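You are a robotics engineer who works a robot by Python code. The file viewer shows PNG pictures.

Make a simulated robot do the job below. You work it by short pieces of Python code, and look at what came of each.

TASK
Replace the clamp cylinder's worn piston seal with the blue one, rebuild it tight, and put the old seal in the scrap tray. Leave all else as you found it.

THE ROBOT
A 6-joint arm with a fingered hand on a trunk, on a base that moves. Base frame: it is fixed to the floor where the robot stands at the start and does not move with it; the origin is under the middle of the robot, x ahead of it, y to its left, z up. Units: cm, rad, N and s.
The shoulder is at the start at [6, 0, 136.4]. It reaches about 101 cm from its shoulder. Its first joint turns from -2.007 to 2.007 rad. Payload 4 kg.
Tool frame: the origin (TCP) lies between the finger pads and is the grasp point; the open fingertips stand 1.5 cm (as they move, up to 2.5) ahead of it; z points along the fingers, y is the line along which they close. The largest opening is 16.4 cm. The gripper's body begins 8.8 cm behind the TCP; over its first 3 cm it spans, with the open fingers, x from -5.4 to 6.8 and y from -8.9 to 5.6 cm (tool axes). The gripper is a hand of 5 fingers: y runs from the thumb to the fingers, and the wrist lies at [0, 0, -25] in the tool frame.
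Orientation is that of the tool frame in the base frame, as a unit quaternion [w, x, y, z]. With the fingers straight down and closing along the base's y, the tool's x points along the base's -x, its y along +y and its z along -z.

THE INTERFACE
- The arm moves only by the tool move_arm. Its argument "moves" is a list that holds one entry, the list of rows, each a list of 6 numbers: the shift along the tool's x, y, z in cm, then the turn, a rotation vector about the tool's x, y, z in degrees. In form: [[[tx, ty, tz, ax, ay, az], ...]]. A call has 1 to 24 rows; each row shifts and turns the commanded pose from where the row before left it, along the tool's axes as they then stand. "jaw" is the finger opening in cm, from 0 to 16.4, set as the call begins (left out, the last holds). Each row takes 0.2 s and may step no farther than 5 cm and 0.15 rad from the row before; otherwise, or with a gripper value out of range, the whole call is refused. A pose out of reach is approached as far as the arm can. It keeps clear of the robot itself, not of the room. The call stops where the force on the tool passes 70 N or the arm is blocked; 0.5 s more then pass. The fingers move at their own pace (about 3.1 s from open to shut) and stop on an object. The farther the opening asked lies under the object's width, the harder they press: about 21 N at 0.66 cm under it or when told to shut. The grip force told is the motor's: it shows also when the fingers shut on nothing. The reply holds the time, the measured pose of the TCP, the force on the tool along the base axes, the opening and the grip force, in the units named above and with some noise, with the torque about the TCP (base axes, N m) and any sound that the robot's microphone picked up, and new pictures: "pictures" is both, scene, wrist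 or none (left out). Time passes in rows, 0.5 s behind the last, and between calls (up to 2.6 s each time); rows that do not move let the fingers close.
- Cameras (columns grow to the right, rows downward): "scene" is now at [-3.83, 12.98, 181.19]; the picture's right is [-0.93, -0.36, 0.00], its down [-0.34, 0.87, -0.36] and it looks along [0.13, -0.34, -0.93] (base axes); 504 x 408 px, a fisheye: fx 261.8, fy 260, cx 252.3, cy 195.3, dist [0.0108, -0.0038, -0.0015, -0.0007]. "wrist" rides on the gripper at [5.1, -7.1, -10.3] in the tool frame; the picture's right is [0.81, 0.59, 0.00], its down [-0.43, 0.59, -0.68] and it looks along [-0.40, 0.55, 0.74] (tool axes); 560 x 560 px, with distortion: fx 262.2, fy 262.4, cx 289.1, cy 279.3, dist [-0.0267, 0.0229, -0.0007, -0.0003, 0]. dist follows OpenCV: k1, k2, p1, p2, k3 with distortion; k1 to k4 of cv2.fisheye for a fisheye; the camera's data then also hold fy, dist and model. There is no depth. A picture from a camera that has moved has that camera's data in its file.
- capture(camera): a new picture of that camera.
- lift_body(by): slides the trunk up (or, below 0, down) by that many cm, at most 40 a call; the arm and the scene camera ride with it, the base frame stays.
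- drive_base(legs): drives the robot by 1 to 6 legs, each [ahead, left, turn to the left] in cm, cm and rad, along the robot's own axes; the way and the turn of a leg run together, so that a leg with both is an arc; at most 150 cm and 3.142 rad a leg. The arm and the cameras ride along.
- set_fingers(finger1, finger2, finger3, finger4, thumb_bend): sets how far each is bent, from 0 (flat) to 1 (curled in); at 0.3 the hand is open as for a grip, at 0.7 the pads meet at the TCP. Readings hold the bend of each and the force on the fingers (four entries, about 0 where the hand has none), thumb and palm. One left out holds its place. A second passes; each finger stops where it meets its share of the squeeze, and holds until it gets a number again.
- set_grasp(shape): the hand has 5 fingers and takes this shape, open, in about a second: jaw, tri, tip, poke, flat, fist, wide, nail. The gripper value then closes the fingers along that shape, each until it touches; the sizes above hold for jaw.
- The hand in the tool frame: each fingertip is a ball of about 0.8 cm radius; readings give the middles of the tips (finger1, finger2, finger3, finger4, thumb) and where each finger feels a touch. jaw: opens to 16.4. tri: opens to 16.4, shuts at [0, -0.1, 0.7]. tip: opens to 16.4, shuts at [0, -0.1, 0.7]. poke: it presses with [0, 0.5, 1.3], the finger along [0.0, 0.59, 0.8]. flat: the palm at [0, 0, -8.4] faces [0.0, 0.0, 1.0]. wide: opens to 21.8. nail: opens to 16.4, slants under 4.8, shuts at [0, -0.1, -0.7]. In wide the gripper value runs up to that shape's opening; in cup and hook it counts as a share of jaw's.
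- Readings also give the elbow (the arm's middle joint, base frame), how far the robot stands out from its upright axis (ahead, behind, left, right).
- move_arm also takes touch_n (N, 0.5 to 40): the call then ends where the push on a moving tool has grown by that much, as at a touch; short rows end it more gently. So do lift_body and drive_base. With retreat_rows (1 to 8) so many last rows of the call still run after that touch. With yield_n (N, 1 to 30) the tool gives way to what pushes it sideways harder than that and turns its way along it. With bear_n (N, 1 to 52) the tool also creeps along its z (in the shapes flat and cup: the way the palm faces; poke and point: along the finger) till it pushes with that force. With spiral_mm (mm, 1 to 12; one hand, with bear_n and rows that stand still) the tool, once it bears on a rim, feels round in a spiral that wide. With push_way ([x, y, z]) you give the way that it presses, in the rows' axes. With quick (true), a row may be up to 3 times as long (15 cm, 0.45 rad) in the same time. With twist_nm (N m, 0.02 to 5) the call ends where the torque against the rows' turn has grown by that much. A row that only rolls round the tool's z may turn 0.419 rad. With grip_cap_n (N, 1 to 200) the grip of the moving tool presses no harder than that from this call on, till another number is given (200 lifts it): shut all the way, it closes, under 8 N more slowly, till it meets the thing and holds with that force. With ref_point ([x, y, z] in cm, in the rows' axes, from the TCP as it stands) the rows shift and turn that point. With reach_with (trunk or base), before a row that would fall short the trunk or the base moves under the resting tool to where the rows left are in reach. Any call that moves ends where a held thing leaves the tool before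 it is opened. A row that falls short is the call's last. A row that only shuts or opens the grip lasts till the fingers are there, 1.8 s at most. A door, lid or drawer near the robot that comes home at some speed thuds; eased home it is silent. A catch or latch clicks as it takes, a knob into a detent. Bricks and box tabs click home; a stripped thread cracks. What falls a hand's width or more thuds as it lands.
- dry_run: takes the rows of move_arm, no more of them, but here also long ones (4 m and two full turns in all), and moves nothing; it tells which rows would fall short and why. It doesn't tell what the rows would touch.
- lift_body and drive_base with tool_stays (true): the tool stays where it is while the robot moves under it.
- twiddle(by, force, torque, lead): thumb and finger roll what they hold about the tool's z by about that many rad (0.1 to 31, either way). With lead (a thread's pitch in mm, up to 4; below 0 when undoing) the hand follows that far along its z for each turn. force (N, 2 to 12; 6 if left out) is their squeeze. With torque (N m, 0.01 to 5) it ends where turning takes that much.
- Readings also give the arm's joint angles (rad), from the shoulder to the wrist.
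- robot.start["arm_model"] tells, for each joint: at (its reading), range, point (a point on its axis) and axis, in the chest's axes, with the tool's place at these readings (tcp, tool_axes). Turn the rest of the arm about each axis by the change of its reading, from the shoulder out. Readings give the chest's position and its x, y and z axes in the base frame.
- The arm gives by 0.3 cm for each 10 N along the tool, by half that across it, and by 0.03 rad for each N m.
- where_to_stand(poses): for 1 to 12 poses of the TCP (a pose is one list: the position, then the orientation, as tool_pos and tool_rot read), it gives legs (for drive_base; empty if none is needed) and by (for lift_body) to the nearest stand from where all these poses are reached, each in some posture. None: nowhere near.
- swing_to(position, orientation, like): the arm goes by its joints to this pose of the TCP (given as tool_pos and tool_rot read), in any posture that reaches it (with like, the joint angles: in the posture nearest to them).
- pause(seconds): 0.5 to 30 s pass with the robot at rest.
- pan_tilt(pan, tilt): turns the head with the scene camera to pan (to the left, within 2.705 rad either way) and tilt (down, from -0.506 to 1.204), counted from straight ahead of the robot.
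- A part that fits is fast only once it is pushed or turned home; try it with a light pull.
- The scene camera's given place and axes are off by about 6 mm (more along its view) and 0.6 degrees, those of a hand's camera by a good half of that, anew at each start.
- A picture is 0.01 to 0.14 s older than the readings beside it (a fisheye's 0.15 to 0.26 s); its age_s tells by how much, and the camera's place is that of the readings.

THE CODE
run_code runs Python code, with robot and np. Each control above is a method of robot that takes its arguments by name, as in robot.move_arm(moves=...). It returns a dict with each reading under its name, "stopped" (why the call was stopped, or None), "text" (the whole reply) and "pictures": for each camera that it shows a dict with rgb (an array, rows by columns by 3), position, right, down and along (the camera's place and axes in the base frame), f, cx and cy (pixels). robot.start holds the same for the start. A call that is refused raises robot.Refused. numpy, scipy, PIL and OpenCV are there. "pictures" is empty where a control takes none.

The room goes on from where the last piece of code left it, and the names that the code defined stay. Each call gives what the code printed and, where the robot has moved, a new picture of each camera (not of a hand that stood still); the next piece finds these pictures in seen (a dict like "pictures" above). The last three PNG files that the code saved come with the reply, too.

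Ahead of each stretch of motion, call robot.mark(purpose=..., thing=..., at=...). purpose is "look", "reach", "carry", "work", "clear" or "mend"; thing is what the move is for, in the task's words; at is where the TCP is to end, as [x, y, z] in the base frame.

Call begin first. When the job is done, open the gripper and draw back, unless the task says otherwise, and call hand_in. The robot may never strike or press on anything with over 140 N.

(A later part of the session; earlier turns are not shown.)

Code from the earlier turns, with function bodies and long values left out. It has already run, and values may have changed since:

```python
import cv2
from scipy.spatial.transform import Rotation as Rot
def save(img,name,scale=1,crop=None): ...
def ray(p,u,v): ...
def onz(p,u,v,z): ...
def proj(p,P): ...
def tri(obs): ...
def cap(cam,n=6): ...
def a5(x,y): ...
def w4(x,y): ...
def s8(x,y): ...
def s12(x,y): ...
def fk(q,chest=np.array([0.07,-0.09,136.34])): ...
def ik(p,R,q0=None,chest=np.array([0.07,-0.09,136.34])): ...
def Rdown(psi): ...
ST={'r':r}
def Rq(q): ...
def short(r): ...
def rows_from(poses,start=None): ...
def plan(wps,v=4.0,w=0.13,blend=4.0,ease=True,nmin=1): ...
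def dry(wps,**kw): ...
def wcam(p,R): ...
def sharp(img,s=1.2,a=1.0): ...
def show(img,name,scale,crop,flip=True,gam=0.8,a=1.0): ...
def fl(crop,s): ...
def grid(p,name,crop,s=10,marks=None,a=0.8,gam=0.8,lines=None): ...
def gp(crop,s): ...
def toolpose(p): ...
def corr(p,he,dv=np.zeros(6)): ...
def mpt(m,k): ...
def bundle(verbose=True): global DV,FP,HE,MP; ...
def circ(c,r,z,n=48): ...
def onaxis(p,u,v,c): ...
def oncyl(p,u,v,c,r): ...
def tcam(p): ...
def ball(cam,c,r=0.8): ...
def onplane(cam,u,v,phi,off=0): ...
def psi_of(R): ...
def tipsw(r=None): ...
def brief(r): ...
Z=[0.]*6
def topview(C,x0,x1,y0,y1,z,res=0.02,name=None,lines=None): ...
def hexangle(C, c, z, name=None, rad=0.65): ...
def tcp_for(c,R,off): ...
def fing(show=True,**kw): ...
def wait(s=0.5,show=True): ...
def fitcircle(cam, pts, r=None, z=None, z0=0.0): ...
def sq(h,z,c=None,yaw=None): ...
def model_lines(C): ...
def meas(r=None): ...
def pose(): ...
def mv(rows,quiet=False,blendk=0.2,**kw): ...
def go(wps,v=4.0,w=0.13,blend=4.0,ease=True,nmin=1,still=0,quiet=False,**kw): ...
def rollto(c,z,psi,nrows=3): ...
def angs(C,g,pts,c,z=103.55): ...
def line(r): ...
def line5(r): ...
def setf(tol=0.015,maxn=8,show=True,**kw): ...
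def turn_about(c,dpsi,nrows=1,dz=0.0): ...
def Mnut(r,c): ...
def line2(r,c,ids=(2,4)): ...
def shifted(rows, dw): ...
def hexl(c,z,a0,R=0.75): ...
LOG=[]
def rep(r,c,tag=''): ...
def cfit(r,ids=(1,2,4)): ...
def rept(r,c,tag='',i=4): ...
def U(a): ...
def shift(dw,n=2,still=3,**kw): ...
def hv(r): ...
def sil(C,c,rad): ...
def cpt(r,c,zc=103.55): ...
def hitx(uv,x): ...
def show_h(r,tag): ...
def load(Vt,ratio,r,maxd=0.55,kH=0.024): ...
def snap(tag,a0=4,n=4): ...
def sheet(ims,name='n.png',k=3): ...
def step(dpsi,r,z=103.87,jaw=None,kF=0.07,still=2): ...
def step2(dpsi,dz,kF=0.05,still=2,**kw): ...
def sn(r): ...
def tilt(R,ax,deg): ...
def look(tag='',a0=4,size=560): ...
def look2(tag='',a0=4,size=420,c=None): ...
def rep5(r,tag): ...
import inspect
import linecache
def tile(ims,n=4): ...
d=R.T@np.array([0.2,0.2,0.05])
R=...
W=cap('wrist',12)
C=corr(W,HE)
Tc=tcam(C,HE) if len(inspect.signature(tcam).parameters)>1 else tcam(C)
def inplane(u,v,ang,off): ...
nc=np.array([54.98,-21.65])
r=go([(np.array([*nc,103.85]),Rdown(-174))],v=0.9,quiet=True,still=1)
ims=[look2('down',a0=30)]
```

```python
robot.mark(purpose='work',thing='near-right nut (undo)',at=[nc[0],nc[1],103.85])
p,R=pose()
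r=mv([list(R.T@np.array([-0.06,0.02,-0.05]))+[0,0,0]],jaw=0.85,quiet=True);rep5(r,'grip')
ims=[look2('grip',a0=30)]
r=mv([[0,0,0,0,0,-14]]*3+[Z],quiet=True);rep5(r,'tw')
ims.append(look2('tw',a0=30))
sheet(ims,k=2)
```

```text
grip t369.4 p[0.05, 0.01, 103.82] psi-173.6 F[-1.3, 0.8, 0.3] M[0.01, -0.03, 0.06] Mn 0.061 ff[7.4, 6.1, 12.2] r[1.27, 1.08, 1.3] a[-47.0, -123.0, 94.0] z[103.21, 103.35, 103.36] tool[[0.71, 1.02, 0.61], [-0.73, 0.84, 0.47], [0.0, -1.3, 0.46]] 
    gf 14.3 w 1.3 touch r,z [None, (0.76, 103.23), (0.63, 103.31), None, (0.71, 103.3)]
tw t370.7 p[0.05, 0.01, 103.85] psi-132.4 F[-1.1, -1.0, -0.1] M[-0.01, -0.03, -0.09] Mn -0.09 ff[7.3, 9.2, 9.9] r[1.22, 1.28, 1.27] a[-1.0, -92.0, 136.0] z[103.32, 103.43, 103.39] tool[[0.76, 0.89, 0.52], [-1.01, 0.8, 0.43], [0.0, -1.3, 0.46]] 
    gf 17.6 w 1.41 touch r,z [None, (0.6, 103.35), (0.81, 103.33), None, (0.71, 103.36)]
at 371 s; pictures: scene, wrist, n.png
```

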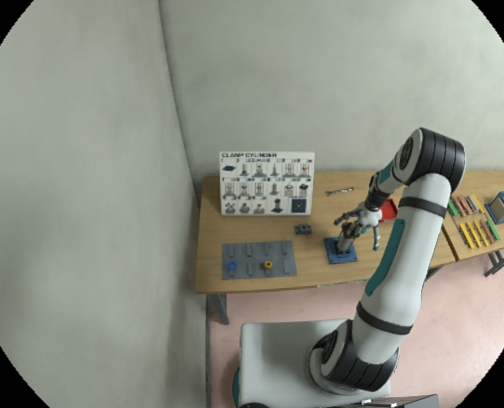

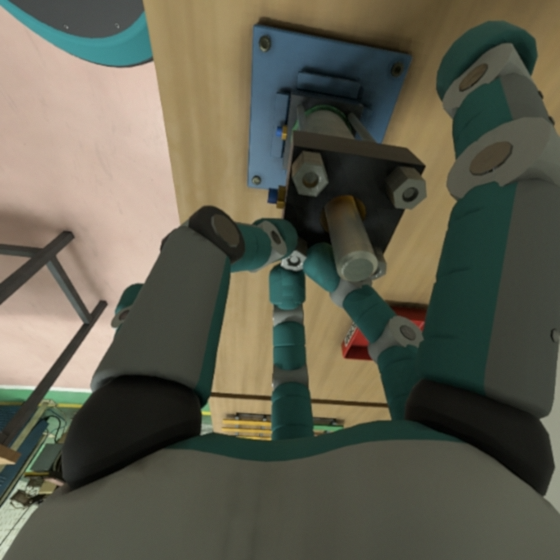

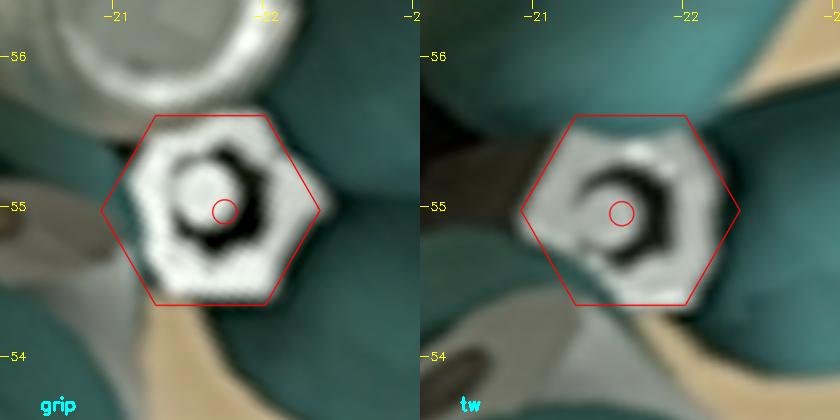

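```python
for i in list(range(66,92)):
    l=LOG[i];r=[x for x in l if isinstance(x,dict)][0]
    print(i,l[0],r['time_s'],r['shape'],r['tool_pos'],round(psi_of(Rq(r['tool_rot'])),1),r.get('mean force',r['force']),r['moment'][2],'w',r['grip_width'],'gf',r['grasp_force'],r['finger forces'][:5],r['bend'],r['fingertips'],r.get('touch'),r['stopped'])
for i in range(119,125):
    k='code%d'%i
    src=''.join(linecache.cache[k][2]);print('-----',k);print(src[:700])
```

```text
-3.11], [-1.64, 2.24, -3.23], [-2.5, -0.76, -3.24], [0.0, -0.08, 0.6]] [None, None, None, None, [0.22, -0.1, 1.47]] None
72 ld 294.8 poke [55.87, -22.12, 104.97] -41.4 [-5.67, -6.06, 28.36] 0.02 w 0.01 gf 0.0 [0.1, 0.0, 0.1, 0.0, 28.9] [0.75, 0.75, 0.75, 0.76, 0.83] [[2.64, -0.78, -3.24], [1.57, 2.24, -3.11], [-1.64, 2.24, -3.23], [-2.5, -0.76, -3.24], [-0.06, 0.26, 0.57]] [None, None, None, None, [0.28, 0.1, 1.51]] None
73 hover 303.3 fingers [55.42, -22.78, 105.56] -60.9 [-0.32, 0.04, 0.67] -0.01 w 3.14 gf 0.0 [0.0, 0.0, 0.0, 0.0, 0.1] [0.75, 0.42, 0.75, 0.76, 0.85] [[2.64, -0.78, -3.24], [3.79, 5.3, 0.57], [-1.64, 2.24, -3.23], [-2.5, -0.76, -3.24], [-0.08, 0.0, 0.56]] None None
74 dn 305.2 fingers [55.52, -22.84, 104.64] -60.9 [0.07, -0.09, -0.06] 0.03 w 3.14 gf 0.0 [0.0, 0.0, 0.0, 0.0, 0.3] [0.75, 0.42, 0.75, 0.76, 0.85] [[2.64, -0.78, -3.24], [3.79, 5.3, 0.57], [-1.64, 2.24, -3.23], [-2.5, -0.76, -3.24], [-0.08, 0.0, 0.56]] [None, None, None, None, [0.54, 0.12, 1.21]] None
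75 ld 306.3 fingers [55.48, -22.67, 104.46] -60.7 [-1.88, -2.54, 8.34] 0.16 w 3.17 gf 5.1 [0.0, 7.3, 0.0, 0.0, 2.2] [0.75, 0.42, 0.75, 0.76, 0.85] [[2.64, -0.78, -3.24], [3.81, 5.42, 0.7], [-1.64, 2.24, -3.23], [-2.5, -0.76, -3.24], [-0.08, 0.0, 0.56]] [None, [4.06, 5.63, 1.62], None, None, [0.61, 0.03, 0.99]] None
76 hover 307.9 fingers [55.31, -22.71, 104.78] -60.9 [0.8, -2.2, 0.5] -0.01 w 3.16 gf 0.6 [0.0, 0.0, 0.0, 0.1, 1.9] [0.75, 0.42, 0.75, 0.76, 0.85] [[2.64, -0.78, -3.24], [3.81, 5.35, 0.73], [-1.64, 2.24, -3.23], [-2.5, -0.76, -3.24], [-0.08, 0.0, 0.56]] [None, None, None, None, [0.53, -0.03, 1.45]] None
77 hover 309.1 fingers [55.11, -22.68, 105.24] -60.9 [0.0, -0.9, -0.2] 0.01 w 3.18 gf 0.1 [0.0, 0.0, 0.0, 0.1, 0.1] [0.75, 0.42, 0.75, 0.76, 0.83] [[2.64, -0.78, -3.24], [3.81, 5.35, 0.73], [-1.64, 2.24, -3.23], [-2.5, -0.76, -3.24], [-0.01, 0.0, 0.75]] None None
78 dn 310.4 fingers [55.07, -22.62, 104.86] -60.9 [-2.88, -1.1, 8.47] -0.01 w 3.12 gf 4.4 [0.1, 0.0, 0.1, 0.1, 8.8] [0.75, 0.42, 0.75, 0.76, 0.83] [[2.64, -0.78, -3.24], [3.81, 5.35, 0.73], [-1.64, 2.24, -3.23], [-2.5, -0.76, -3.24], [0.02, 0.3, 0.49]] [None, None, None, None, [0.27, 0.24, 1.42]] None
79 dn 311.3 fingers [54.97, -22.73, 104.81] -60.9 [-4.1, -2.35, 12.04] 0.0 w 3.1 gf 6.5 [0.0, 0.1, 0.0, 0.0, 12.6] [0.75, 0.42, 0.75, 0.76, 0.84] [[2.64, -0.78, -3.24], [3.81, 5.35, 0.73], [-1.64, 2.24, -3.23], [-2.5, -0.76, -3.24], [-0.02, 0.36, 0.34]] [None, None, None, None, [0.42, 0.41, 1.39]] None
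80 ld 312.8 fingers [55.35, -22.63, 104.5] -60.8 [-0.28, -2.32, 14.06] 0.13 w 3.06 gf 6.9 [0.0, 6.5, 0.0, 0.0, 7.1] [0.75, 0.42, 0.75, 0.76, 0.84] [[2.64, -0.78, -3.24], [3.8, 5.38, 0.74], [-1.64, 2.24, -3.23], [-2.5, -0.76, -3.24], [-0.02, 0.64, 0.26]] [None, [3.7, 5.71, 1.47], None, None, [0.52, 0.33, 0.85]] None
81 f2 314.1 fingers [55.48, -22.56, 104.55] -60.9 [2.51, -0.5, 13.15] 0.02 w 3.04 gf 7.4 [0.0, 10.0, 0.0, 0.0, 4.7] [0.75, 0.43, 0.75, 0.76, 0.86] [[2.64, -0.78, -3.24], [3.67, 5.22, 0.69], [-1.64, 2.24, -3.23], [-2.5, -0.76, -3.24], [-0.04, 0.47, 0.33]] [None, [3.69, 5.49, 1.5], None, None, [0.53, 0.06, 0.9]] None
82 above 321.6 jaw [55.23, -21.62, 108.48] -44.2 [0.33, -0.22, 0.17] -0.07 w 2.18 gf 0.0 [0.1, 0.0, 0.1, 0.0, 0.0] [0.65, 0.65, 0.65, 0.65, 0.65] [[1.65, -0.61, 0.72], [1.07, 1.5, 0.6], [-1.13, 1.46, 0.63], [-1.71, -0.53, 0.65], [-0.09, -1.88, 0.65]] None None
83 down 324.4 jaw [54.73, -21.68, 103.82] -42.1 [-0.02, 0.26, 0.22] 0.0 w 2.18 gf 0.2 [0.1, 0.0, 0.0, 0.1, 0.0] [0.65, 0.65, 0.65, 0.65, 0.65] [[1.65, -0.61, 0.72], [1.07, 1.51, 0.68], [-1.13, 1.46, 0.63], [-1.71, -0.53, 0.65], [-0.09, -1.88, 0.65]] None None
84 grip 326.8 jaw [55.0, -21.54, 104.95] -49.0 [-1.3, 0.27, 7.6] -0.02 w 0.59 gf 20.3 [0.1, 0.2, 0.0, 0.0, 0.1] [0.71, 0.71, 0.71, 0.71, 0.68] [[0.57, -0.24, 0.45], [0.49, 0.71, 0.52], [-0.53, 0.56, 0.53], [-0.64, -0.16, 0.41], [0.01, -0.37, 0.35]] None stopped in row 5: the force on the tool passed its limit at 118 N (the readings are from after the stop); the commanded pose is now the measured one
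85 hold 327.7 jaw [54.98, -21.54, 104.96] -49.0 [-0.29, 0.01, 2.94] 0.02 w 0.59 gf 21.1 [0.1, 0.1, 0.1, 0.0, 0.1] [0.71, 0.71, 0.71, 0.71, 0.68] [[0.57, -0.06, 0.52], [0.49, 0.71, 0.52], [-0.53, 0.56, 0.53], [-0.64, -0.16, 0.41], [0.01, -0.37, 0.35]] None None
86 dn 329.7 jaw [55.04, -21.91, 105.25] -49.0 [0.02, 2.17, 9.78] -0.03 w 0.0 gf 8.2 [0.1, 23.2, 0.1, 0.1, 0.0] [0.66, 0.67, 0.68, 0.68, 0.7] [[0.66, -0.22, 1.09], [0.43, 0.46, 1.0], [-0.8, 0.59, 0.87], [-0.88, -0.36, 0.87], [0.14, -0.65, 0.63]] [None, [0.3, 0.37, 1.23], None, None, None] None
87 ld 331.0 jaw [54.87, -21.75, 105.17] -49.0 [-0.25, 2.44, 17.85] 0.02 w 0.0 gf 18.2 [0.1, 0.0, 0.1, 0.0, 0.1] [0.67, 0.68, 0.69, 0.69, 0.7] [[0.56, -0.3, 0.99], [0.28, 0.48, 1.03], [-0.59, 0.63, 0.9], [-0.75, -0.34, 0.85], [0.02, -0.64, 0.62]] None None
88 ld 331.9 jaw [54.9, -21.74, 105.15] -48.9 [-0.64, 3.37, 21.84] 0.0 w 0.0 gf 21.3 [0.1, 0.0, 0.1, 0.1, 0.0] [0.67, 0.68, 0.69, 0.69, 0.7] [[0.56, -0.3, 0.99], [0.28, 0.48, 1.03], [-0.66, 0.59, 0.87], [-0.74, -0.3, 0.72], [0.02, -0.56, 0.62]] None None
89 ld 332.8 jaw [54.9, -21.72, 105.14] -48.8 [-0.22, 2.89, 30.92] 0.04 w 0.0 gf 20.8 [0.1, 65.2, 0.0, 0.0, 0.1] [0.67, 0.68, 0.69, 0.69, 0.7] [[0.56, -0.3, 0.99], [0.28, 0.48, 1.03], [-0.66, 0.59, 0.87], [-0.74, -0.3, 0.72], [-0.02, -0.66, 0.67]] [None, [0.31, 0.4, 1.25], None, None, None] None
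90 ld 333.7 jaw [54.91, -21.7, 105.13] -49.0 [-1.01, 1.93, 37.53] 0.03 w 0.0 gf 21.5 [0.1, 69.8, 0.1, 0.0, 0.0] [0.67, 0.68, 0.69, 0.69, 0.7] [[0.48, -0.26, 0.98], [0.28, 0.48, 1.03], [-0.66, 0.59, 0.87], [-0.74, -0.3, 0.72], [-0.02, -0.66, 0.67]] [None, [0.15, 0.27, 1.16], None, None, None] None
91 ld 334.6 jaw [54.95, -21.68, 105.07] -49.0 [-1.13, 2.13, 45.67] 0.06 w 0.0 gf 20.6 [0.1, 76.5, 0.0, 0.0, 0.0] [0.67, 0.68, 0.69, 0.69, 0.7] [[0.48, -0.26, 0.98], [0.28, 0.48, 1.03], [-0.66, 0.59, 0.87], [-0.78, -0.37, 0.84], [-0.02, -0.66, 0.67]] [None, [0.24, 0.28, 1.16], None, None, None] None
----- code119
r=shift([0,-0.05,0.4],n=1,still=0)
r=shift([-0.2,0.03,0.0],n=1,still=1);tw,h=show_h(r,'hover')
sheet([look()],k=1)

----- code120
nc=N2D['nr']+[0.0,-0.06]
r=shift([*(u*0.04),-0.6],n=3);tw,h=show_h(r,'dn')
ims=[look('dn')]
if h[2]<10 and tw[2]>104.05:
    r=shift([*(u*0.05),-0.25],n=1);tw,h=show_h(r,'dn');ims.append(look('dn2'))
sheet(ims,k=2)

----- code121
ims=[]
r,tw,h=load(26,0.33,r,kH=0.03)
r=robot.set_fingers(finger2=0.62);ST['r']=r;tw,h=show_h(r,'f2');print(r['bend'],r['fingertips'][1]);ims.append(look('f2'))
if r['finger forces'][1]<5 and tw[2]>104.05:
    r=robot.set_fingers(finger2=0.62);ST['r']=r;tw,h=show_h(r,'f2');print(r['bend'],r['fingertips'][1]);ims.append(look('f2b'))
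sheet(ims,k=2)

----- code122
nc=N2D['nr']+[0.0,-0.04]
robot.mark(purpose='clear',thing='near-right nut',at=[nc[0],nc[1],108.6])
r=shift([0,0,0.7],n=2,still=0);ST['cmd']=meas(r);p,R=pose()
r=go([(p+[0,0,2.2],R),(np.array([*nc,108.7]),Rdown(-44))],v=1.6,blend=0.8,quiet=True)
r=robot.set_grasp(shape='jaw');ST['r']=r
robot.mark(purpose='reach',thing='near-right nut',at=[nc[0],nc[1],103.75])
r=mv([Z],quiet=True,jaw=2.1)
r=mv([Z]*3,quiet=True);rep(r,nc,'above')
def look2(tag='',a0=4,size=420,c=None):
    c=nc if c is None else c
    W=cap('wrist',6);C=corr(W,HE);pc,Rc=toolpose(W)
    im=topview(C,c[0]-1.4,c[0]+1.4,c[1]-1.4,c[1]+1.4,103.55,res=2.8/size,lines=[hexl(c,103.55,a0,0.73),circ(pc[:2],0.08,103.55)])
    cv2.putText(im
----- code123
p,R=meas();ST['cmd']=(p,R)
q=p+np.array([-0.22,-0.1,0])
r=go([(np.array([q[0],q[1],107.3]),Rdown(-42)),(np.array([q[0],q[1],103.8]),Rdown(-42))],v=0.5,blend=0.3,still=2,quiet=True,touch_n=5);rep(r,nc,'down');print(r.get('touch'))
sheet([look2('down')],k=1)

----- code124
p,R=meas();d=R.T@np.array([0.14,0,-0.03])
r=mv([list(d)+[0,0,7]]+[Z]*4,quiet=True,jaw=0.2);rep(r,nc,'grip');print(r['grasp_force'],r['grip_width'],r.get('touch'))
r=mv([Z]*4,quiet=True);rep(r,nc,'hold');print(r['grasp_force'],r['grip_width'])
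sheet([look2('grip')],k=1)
at 371 s; pictures: none, as the robot has not moved
```

```python
def at(c,z,psi,off=(0,0)):
    R=Rdown(psi);return (np.array([c[0],c[1],z])-R@np.array([off[0],off[1],0.]),R)
def look3(tag='',a0=4,size=420,c=None,off=(0,0),z=103.55,n=6):
    c=nc if c is None else c
    W=cap('wrist',n);C=corr(W,HE);pc,Rc=toolpose(W);e=(pc+Rc@np.array([off[0],off[1],0.]))[:2]
    im=topview(C,e[0]-1.4,e[0]+1.4,e[1]-1.4,e[1]+1.4,z,res=2.8/size,lines=[hexl(e,z,a0,0.73),circ(e,0.05,z)])
    cv2.putText(im,tag+' e%.2f %.2f'%tuple(e),(40,size-10),0,0.6,(0,255,255),2);return im[:size,:size]
robot.mark(purpose='clear',thing='near-right nut',at=[nc[0],nc[1],108.6])
r=mv([Z,[0,0,0,0,0,4]],jaw=2.8,quiet=True);rep5(r,'open')
ims=[look3('nr',a0=30)]
c0=nc.copy();nc=np.array([54.71,-17.37]);OFF=(-0.1,0.7)
t=at(nc,103.85,-47,OFF)
robot.mark(purpose='reach',thing='near-left nut',at=list(map(float,t[0])))
r=go([at(c0,108.2,-138),at(c0+[-0.1,0.8],109.0,-120),at(nc,109.0,-52,OFF),at(nc,108.0,-46,OFF),t],v=1.4,w=0.14,blend=0.7,quiet=True,still=1);rep5(r,'down')
ims.append(look3('nl',a0=3,off=OFF))
sheet(ims,k=2)
```

```text
open t373.1 p[-0.13, -0.08, 103.83] psi-135.6 F[-0.3, 1.4, -0.3] M[-0.02, -0.02, 0.02] Mn 0.018 ff[0.0, 0.0, 0.1] r[1.96, 2.22, 2.26] a[-13.0, -89.0, 138.0] z[103.17, 103.14, 103.18] tool[[1.21, 1.69, 0.65], [-1.36, 1.66, 0.7], [0.0, -2.22, 0.65]] 
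    gf 0.1 w 2.74 touch r,z [None, None, None, None, None]
down t377.2 p[-0.71, -0.36, 103.73] psi-46.8 F[0.0, 0.3, 0.0] M[0.0, 0.0, 0.0] Mn -0.002 ff[0.0, 0.0, 0.1] r[1.71, 1.45, 2.99] a[100.0, -9.0, -141.0] z[103.08, 103.02, 103.09] tool[[1.21, 1.69, 0.65], [-1.36, 1.66, 0.7], [0.0, -2.22, 0.65]] 
    gf 0.0 w 2.74 touch r,z [None, None, None, None, None]
at 377 s; pictures: scene, wrist, n.png
```

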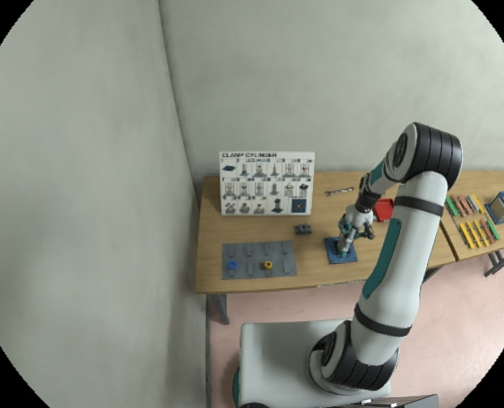

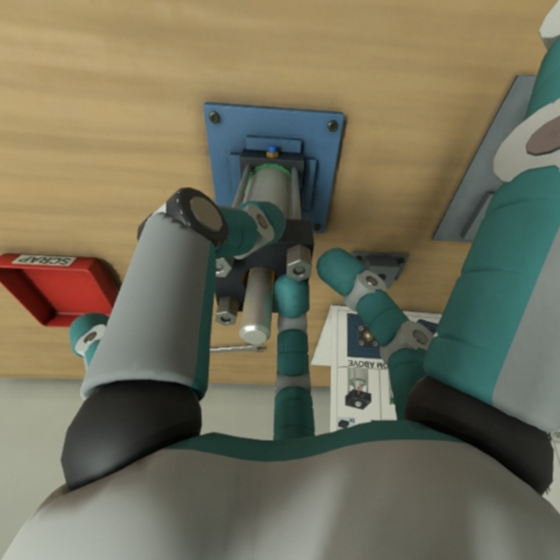

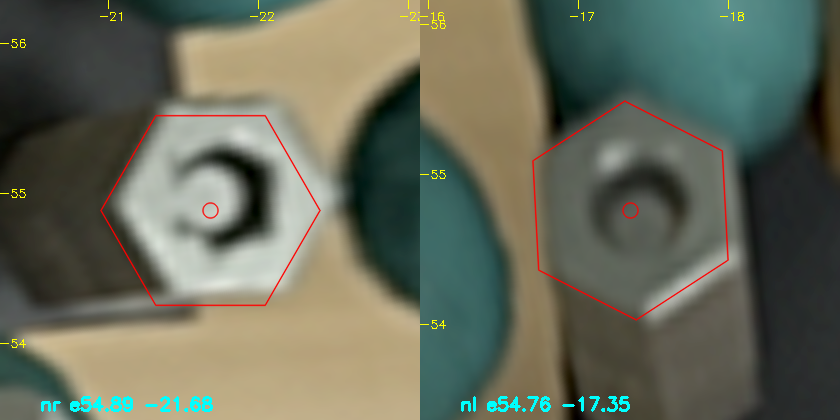

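```python
robot.mark(purpose='work',thing='near-left nut (undo)',at=list(map(float,at(nc,103.9,8,OFF)[0])))
r=mv([[0,0,-0.05,0,0,0]]+[Z]*4,jaw=0.7,quiet=True);rep5(r,'grip')
ims=[look3('grip',a0=3,off=OFF)]
sheet(ims,k=1)
```

```text
grip t379.2 p[-0.55, -0.23, 103.75] psi-46.8 F[2.1, 1.8, 0.0] M[0.02, -0.02, -0.02] Mn -0.025 ff[10.4, 10.2, 11.9] r[1.07, 0.83, 1.22] a[110.0, -23.0, -148.0] z[103.23, 103.23, 103.51] tool[[0.77, 0.99, 0.52], [-0.97, 0.89, 0.52], [0.02, -0.64, 0.24]] 
    gf 21.2 w 1.5 touch r,z [None, (0.8, 103.26), (1.08, 103.07), None, (0.21, 103.49)]
at 379 s; pictures: scene, wrist, n.png
```

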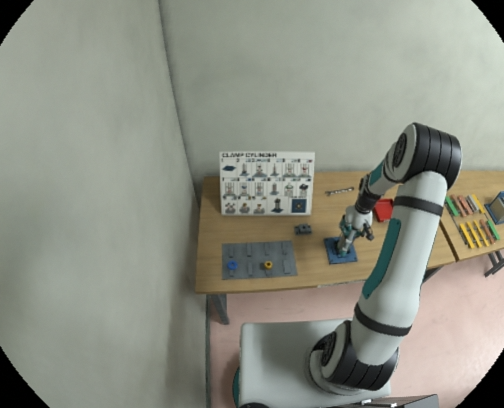

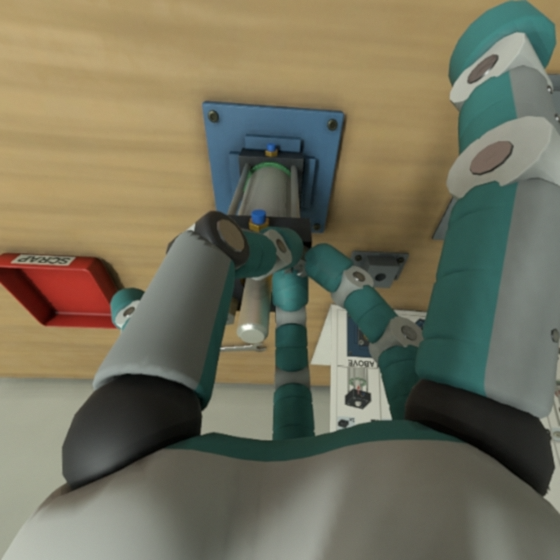

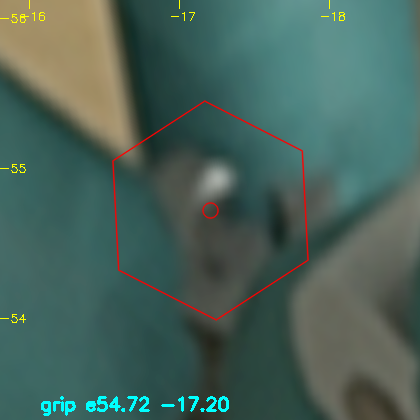

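```python
def twrows(dpsi,off,step=8.0,pre=None):
    n=int(np.ceil(abs(dpsi)/step));a=-dpsi/n;Rz=Rot.from_euler('z',a,degrees=True).as_matrix();o=np.array([off[0],off[1],0.])
    d=o-Rz@o;rows=[list(d)+[0,0,a] for i in range(n)]
    if pre is not None: rows[0][:3]=list(np.array(rows[0][:3])+pre)
    return rows
OF2=(-0.1,0.47);ims=[]
r=mv(twrows(24,OF2,pre=[0,0.14,0.03]),quiet=True);rad,zz,F=rep5(r,'tw');ims.append(look3('tw',a0=3,off=OF2))
if r['grip_width']>0.9 and np.hypot(*F[:2])<4.5:
    r=mv(twrows(16,OF2),quiet=True);rad,zz,F=rep5(r,'tw');ims.append(look3('tw',a0=3,off=OF2))
sheet(ims,k=2)
```

```text
tw t380.3 p[-0.34, -0.39, 103.75] psi-23.4 F[-1.1, 0.9, -0.8] M[0.05, -0.08, -0.15] Mn -0.157 ff[11.1, 14.4, 16.4] r[0.91, 1.11, 1.2] a[112.0, -10.0, -118.0] z[103.29, 103.22, 103.38] tool[[0.5, 1.13, 0.46], [-1.23, 0.75, 0.54], [-0.07, -0.7, 0.37]] 
    gf 20.7 w 1.43 touch r,z [None, (0.86, 103.26), (1.21, 103.14), None, (0.42, 103.48)]
tw t381.2 p[-0.12, -0.38, 103.81] psi-7.2 F[1.6, 0.9, 0.2] M[0.01, -0.02, -0.08] Mn -0.075 ff[14.1, 10.1, 14.1] r[1.37, 0.71, 1.19] a[136.0, 46.0, -99.0] z[103.25, 103.37, 103.5] tool[[1.03, 1.21, 0.55], [-0.5, 0.96, 0.44], [-0.04, -0.8, 0.31]] 
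    gf 21.2 w 1.46 touch r,z [None, (1.24, 103.29), (0.85, 103.41), None, (0.28, 103.52)]
at 381 s; pictures: scene, wrist, n.png
```

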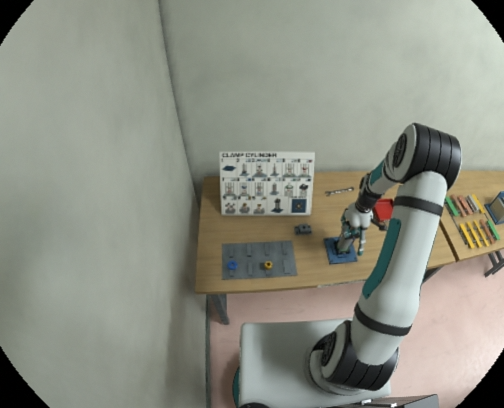

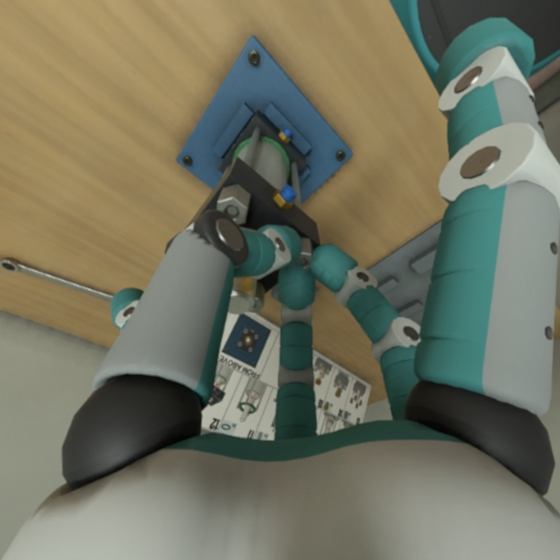

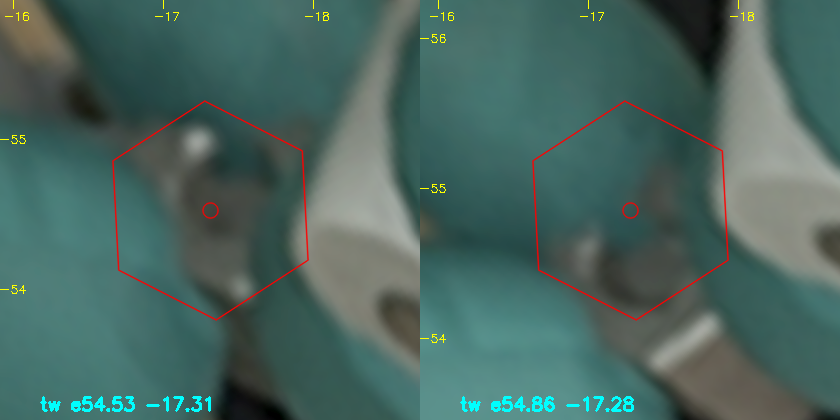

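```python
robot.mark(purpose='reach',thing='near-left nut',at=[nc[0],nc[1],103.3])
r=mv([Z,Z],jaw=2.9,quiet=True);rep5(r,'open');ims=[look3('open',a0=3,off=OF2)]
r=go([at(nc,104.5,-24)],v=0.5,w=0.14,quiet=True);rep5(r,'mid')
r=robot.set_grasp(shape='nail');ST['r']=r;print(r['stopped'],r['finger forces'],r['force'])
r=mv([Z],jaw=2.5,quiet=True);print(r['grip_width'],r['finger forces'],r['force'])
r=mv([Z]*2,quiet=True);rep5(r,'nail')
ims.append(look3('nail',a0=3))
sheet(ims,k=2)
```

```text
open t382.9 p[-0.18, -0.5, 103.83] psi-7.2 F[0.9, 0.8, 0.1] M[-0.01, 0.03, -0.01] Mn -0.007 ff[0.0, 0.0, 0.0] r[1.92, 1.85, 2.67] a[131.0, 39.0, -99.0] z[103.22, 103.19, 103.24] tool[[1.31, 1.81, 0.6], [-1.4, 1.85, 0.64], [-0.02, -2.15, 0.6]] 
    gf 0.1 w 3.03 touch r,z [None, None, None, None, None]
mid t384.1 p[0.11, 0.01, 104.38] psi-24.0 F[0.0, 0.7, 0.2] M[0.01, 0.05, -0.02] Mn -0.019 ff[0.0, 0.0, 0.0] r[2.23, 2.42, 2.22] a[99.0, 28.0, -111.0] z[103.78, 103.75, 103.81] tool[[1.31, 1.81, 0.6], [-1.39, 1.85, 0.63], [-0.01, -2.27, 0.57]] 
    gf 0.1 w 3.01 touch r,z [None, None, None, None, None]
None [0.1, 0.1, 0.0, 0.0, 0.0, 0.1] [-0.5, 0.1, 0.9]
2.73 [0.0, 0.0, 0.0, 0.1, 0.0, 0.0] [0.1, 0.8, 0.2]
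nail t388.7 p[0.1, 0.0, 104.37] psi-23.9 F[0.4, -0.1, -0.1] M[0.05, 0.01, 0.0] Mn -0.0 ff[0.0, 0.0, 0.0] r[1.93, 2.21, 2.01] a[100.0, 31.0, -114.0] z[104.99, 105.04, 105.05] tool[[1.16, 1.57, -0.62], [-1.18, 1.77, -0.66], [0.1, -2.05, -0.69]] 
    gf 0.0 w 2.39 touch r,z [None, None, None, None, None]
at 389 s; pictures: scene, wrist, n.png
```

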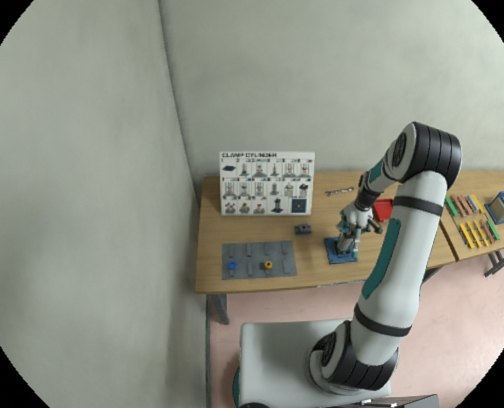

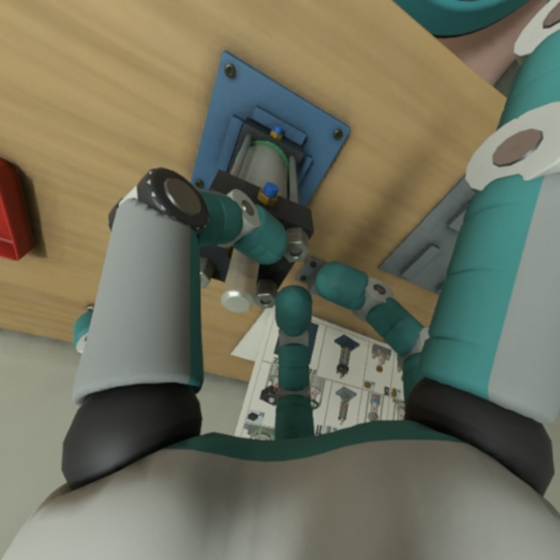

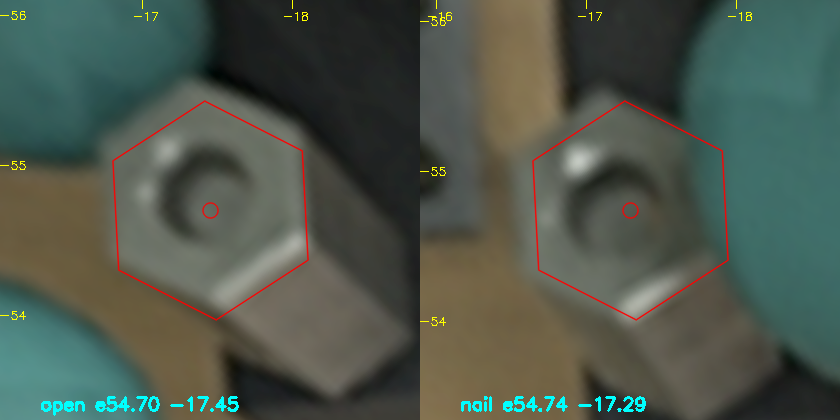

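```python
p,R=pose();nc=p[:2]+np.array([0.03,0.1]);print(nc)
r=go([at(nc,103.9,-48),at(nc,103.2,-54)],v=0.5,w=0.14,blend=0.3,quiet=True,touch_n=3,still=1);rep5(r,'down')
robot.mark(purpose='work',thing='near-left nut (undo)',at=[nc[0],nc[1],103.2])
ims=[look3('down',a0=5)]
if not r['stopped']:
    r=mv([Z]*4,jaw=0.7,quiet=True);rep5(r,'grip');print(r.get('touch'))
    ims.append(look3('grip',a0=5))
sheet(ims,k=2)
```

```text
[ 54.79168 -17.26872]
down t390.6 p[-0.19, -0.03, 103.25] psi-53.9 F[-0.5, 0.5, 0.4] M[-0.01, -0.01, 0.0] Mn -0.001 ff[0.0, 0.1, 0.0] r[1.87, 1.94, 2.23] a[78.0, 2.0, -149.0] z[103.87, 103.91, 103.94] tool[[1.16, 1.57, -0.62], [-1.18, 1.77, -0.66], [0.1, -2.05, -0.69]] 
    gf 0.0 w 2.39 touch r,z [None, None, None, None, None]
grip t392.5 p[-0.22, -0.05, 103.29] psi-53.8 F[-0.6, -0.2, 0.4] M[0.01, 0.0, -0.03] Mn -0.03 ff[5.8, 4.3, 9.0] r[1.08, 1.04, 1.41] a[81.0, -7.0, -147.0] z[104.05, 104.15, 104.13] tool[[0.68, 0.97, -0.76], [-0.79, 0.97, -0.86], [-0.01, -1.2, -0.84]] 
    gf 9.7 w 1.01 touch r,z [None, (0.67, 103.44), (0.72, 103.52), None, (0.74, 103.34)]
[None, [0.36, 0.57, -0.15], [-0.38, 0.61, -0.23], None, [-0.07, -0.74, -0.05]]
at 392 s; pictures: scene, wrist, n.png
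```

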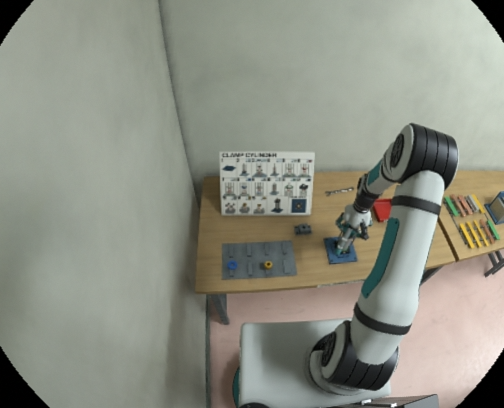

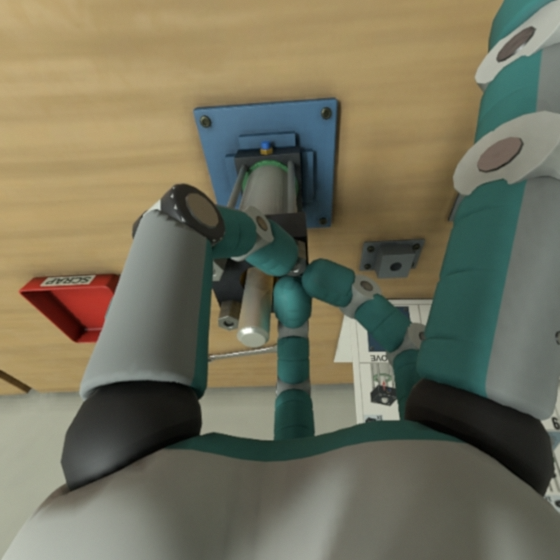

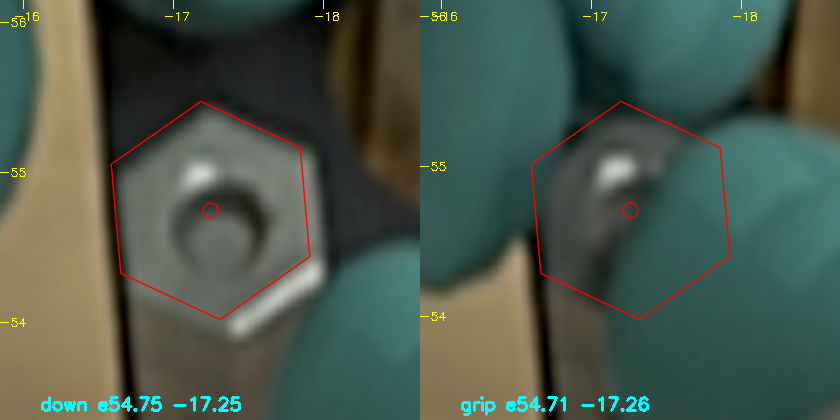

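```python
p,R=pose()
r=mv([list(R.T@np.array([-0.05,-0.03,-0.22]))+[0,0,0],Z],jaw=1.7,quiet=True);rep5(r,'low')
r=mv([Z]*4,jaw=0.2,quiet=True);rad,zz,F=rep5(r,'grip');ims=[]
for i in range(3):
    if r['stopped'] or r['grip_width']<0.6 or np.hypot(*F[:2])>4.5: break
    r=mv([[0,0,0,0,0,-7]]*2,quiet=True);rad,zz,F=rep5(r,'tw');ims.append(look3('tw',a0=5))
if ims: sheet(ims,k=3)
```

```text
low t393.4 p[0.04, -0.0, 102.99] psi-53.8 F[-0.4, 0.2, 1.8] M[0.0, -0.06, 0.01] Mn 0.01 ff[0.0, 0.7, 0.0] r[1.45, 1.52, 1.51] a[68.0, 0.0, -144.0] z[103.79, 103.81, 103.83] tool[[0.8, 1.2, -0.8], [-0.86, 1.2, -0.83], [0.02, -1.54, -0.84]] 
    gf 0.0 w 1.56 touch r,z [None, None, (3.6, 103.43), None, None]
grip t394.8 p[0.02, -0.06, 103.15] psi-53.8 F[0.4, 0.0, 1.7] M[-0.04, -0.02, -0.01] Mn -0.01 ff[3.2, 3.8, 4.9] r[1.14, 1.3, 1.34] a[68.0, -1.0, -140.0] z[103.97, 103.89, 103.93] tool[[0.66, 0.99, -0.82], [-0.72, 1.06, -0.74], [-0.03, -1.32, -0.78]] 
    gf 4.6 w 0.96 touch r,z [None, (0.74, 103.45), (0.67, 103.53), None, (0.72, 103.42)]
tw t395.7 p[-0.01, -0.08, 103.19] psi-40.2 F[-0.1, -1.7, 3.9] M[-0.03, -0.02, -0.04] Mn -0.04 ff[4.3, 6.0, 8.3] r[1.11, 1.19, 1.39] a[83.0, 3.0, -127.0] z[104.01, 103.82, 103.97] tool[[0.66, 0.99, -0.82], [-0.82, 0.88, -0.63], [-0.03, -1.32, -0.78]] 
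    gf 8.9 w 0.93 touch r,z [None, (0.61, 103.51), (0.64, 103.4), None, (0.87, 103.39)]
tw t396.6 p[-0.05, -0.12, 103.24] psi-26.2 F[-0.5, 0.2, 6.4] M[0.0, 0.01, -0.08] Mn -0.081 ff[10.1, 9.4, 16.1] r[1.16, 1.12, 1.45] a[96.0, 16.0, -115.0] z[104.0, 103.87, 104.02] tool[[0.62, 1.12, -0.76], [-0.82, 0.88, -0.63], [-0.03, -1.32, -0.78]] 
    gf 16.7 w 0.85 touch r,z [None, (0.73, 103.24), (0.65, 103.32), None, (0.74, 103.36)]
tw t397.5 p[-0.11, -0.08, 103.2] psi-12.4 F[0.6, -0.7, 5.5] M[0.03, 0.04, -0.13] Mn -0.129 ff[15.0, 11.7, 21.9] r[1.26, 0.99, 1.42] a[106.0, 33.0, -105.0] z[103.83, 103.89, 103.99] tool[[0.5, 1.21, -0.63], [-0.78, 0.81, -0.69], [-0.03, -1.32, -0.78]] 
    gf 21.3 w 0.84 touch r,z [None, (0.69, 103.35), (0.76, 103.27), None, (0.68, 103.38)]
at 397 s; pictures: scene, wrist, n.png
```

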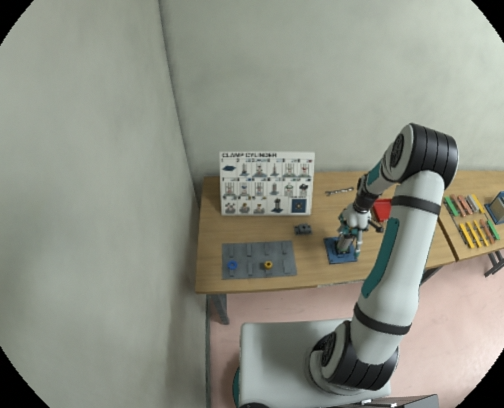

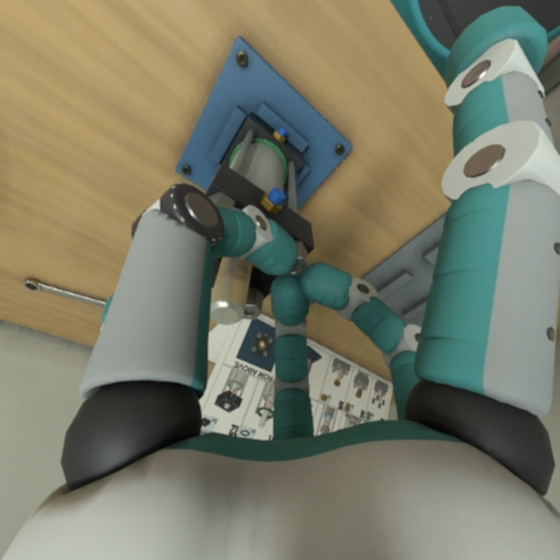

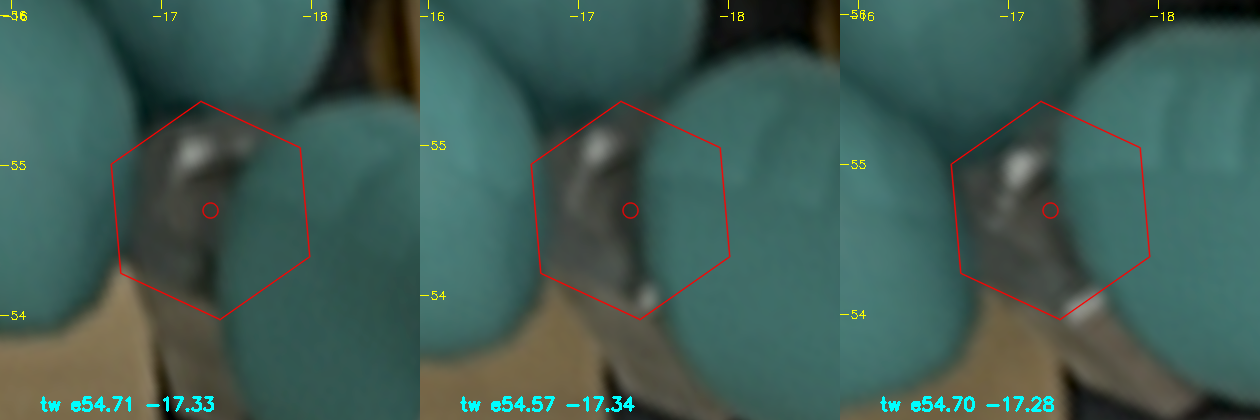

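```python
ims=[]
for a in (13,6,6):
    r=mv([[0,0,0,0,0,-a/2]]*2,quiet=True);rad,zz,F=rep5(r,'tw');ims.append(look3('tw',a0=5))
    if r['stopped'] or r['grip_width']<0.6 or np.hypot(*F[:2])>4.5: break
sheet(ims,k=3)
```

```text
tw t398.3 p[0.08, -0.07, 103.32] psi0.7 F[2.1, 0.8, 4.2] M[-0.03, 0.06, -0.1] Mn -0.098 ff[17.8, 11.1, 20.9] r[1.21, 1.13, 1.27] a[111.0, 32.0, -83.0] z[103.96, 104.06, 104.13] tool[[0.5, 1.21, -0.63], [-0.88, 0.67, -0.74], [-0.05, -1.19, -0.82]] 
    gf 20.7 w 0.77 touch r,z [None, (0.79, 103.31), (0.58, 103.26), None, (0.73, 103.46)]
tw t399.1 p[0.03, 0.02, 103.31] psi6.9 F[1.4, 2.5, 6.5] M[-0.02, 0.05, -0.19] Mn -0.19 ff[20.1, 11.1, 23.4] r[1.31, 1.06, 1.18] a[118.0, 53.0, -79.0] z[103.95, 103.99, 104.12] tool[[0.5, 1.21, -0.63], [-0.7, 0.75, -0.68], [-0.05, -1.19, -0.82]] 
    gf 20.8 w 0.82 touch r,z [None, (0.79, 103.28), (0.69, 103.49), None, (0.76, 103.42)]
tw t400.0 p[-0.01, 0.03, 103.31] psi12.4 F[3.3, 2.2, 6.6] M[-0.03, 0.02, -0.19] Mn -0.191 ff[21.2, 10.9, 23.7] r[1.34, 1.04, 1.16] a[125.0, 61.0, -75.0] z[103.94, 103.99, 104.13] tool[[0.5, 1.21, -0.63], [-0.7, 0.75, -0.68], [-0.05, -1.19, -0.82]] 
    gf 21.1 w 0.83 touch r,z [None, (0.82, 103.4), (0.74, 103.48), None, (0.69, 103.38)]
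at 400 s; pictures: scene, wrist, n.png
```

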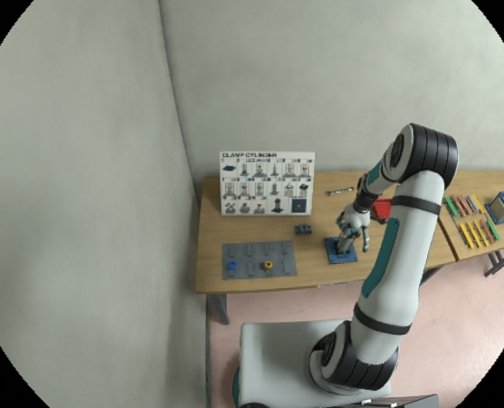

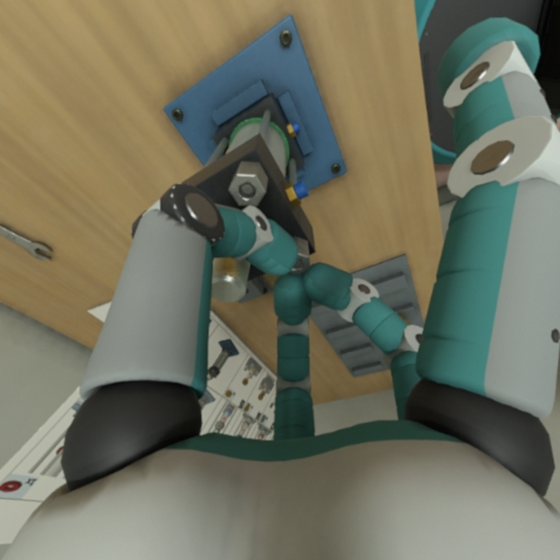

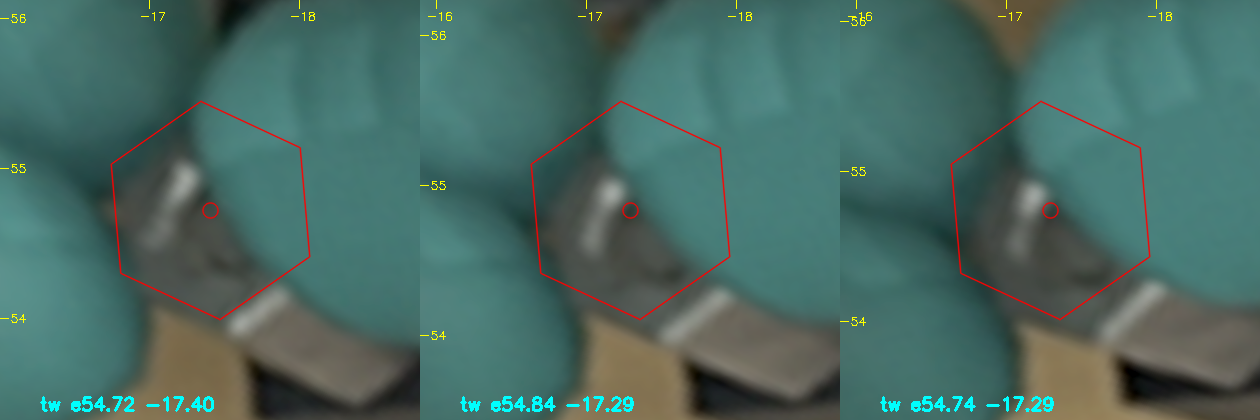

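```python
r=mv([[0,0,0,0,0,-3]],quiet=True);rep5(r,'tw')
nc=np.array([54.75,-17.33])
r=mv([Z,Z]+rollto(nc,103.3,-30,3)+[[0,0,0.06,0,0,13]]*2,jaw=2.0,quiet=True);rep5(r,'back')
sheet([look3('back',a0=5,size=600)],k=1)
```

```text
tw t400.7 p[0.02, 0.05, 103.32] psi15.3 F[1.7, 3.4, 7.0] M[-0.02, 0.01, -0.25] Mn -0.25 ff[22.8, 10.2, 25.2] r[1.34, 1.08, 1.15] a[126.0, 63.0, -71.0] z[103.95, 104.0, 104.14] tool[[0.5, 1.21, -0.63], [-0.7, 0.75, -0.68], [-0.05, -1.19, -0.82]] 
    gf 20.5 w 0.82 touch r,z [None, (0.7, 103.49), (0.79, 103.58), None, (0.79, 103.39)]
back t404.7 p[0.05, -0.06, 103.18] psi-56.3 F[-0.8, 1.0, 0.0] M[-0.02, -0.02, 0.0] Mn 0.0 ff[0.0, 0.0, 0.0] r[1.78, 1.88, 1.79] a[69.0, -6.0, -143.0] z[103.86, 103.97, 103.9] tool[[1.1, 1.45, -0.69], [-1.14, 1.43, -0.78], [-0.02, -1.8, -0.72]] 
    gf 0.0 w 1.98 touch r,z [None, None, None, None, None]
at 405 s; pictures: scene, wrist, n.png
```

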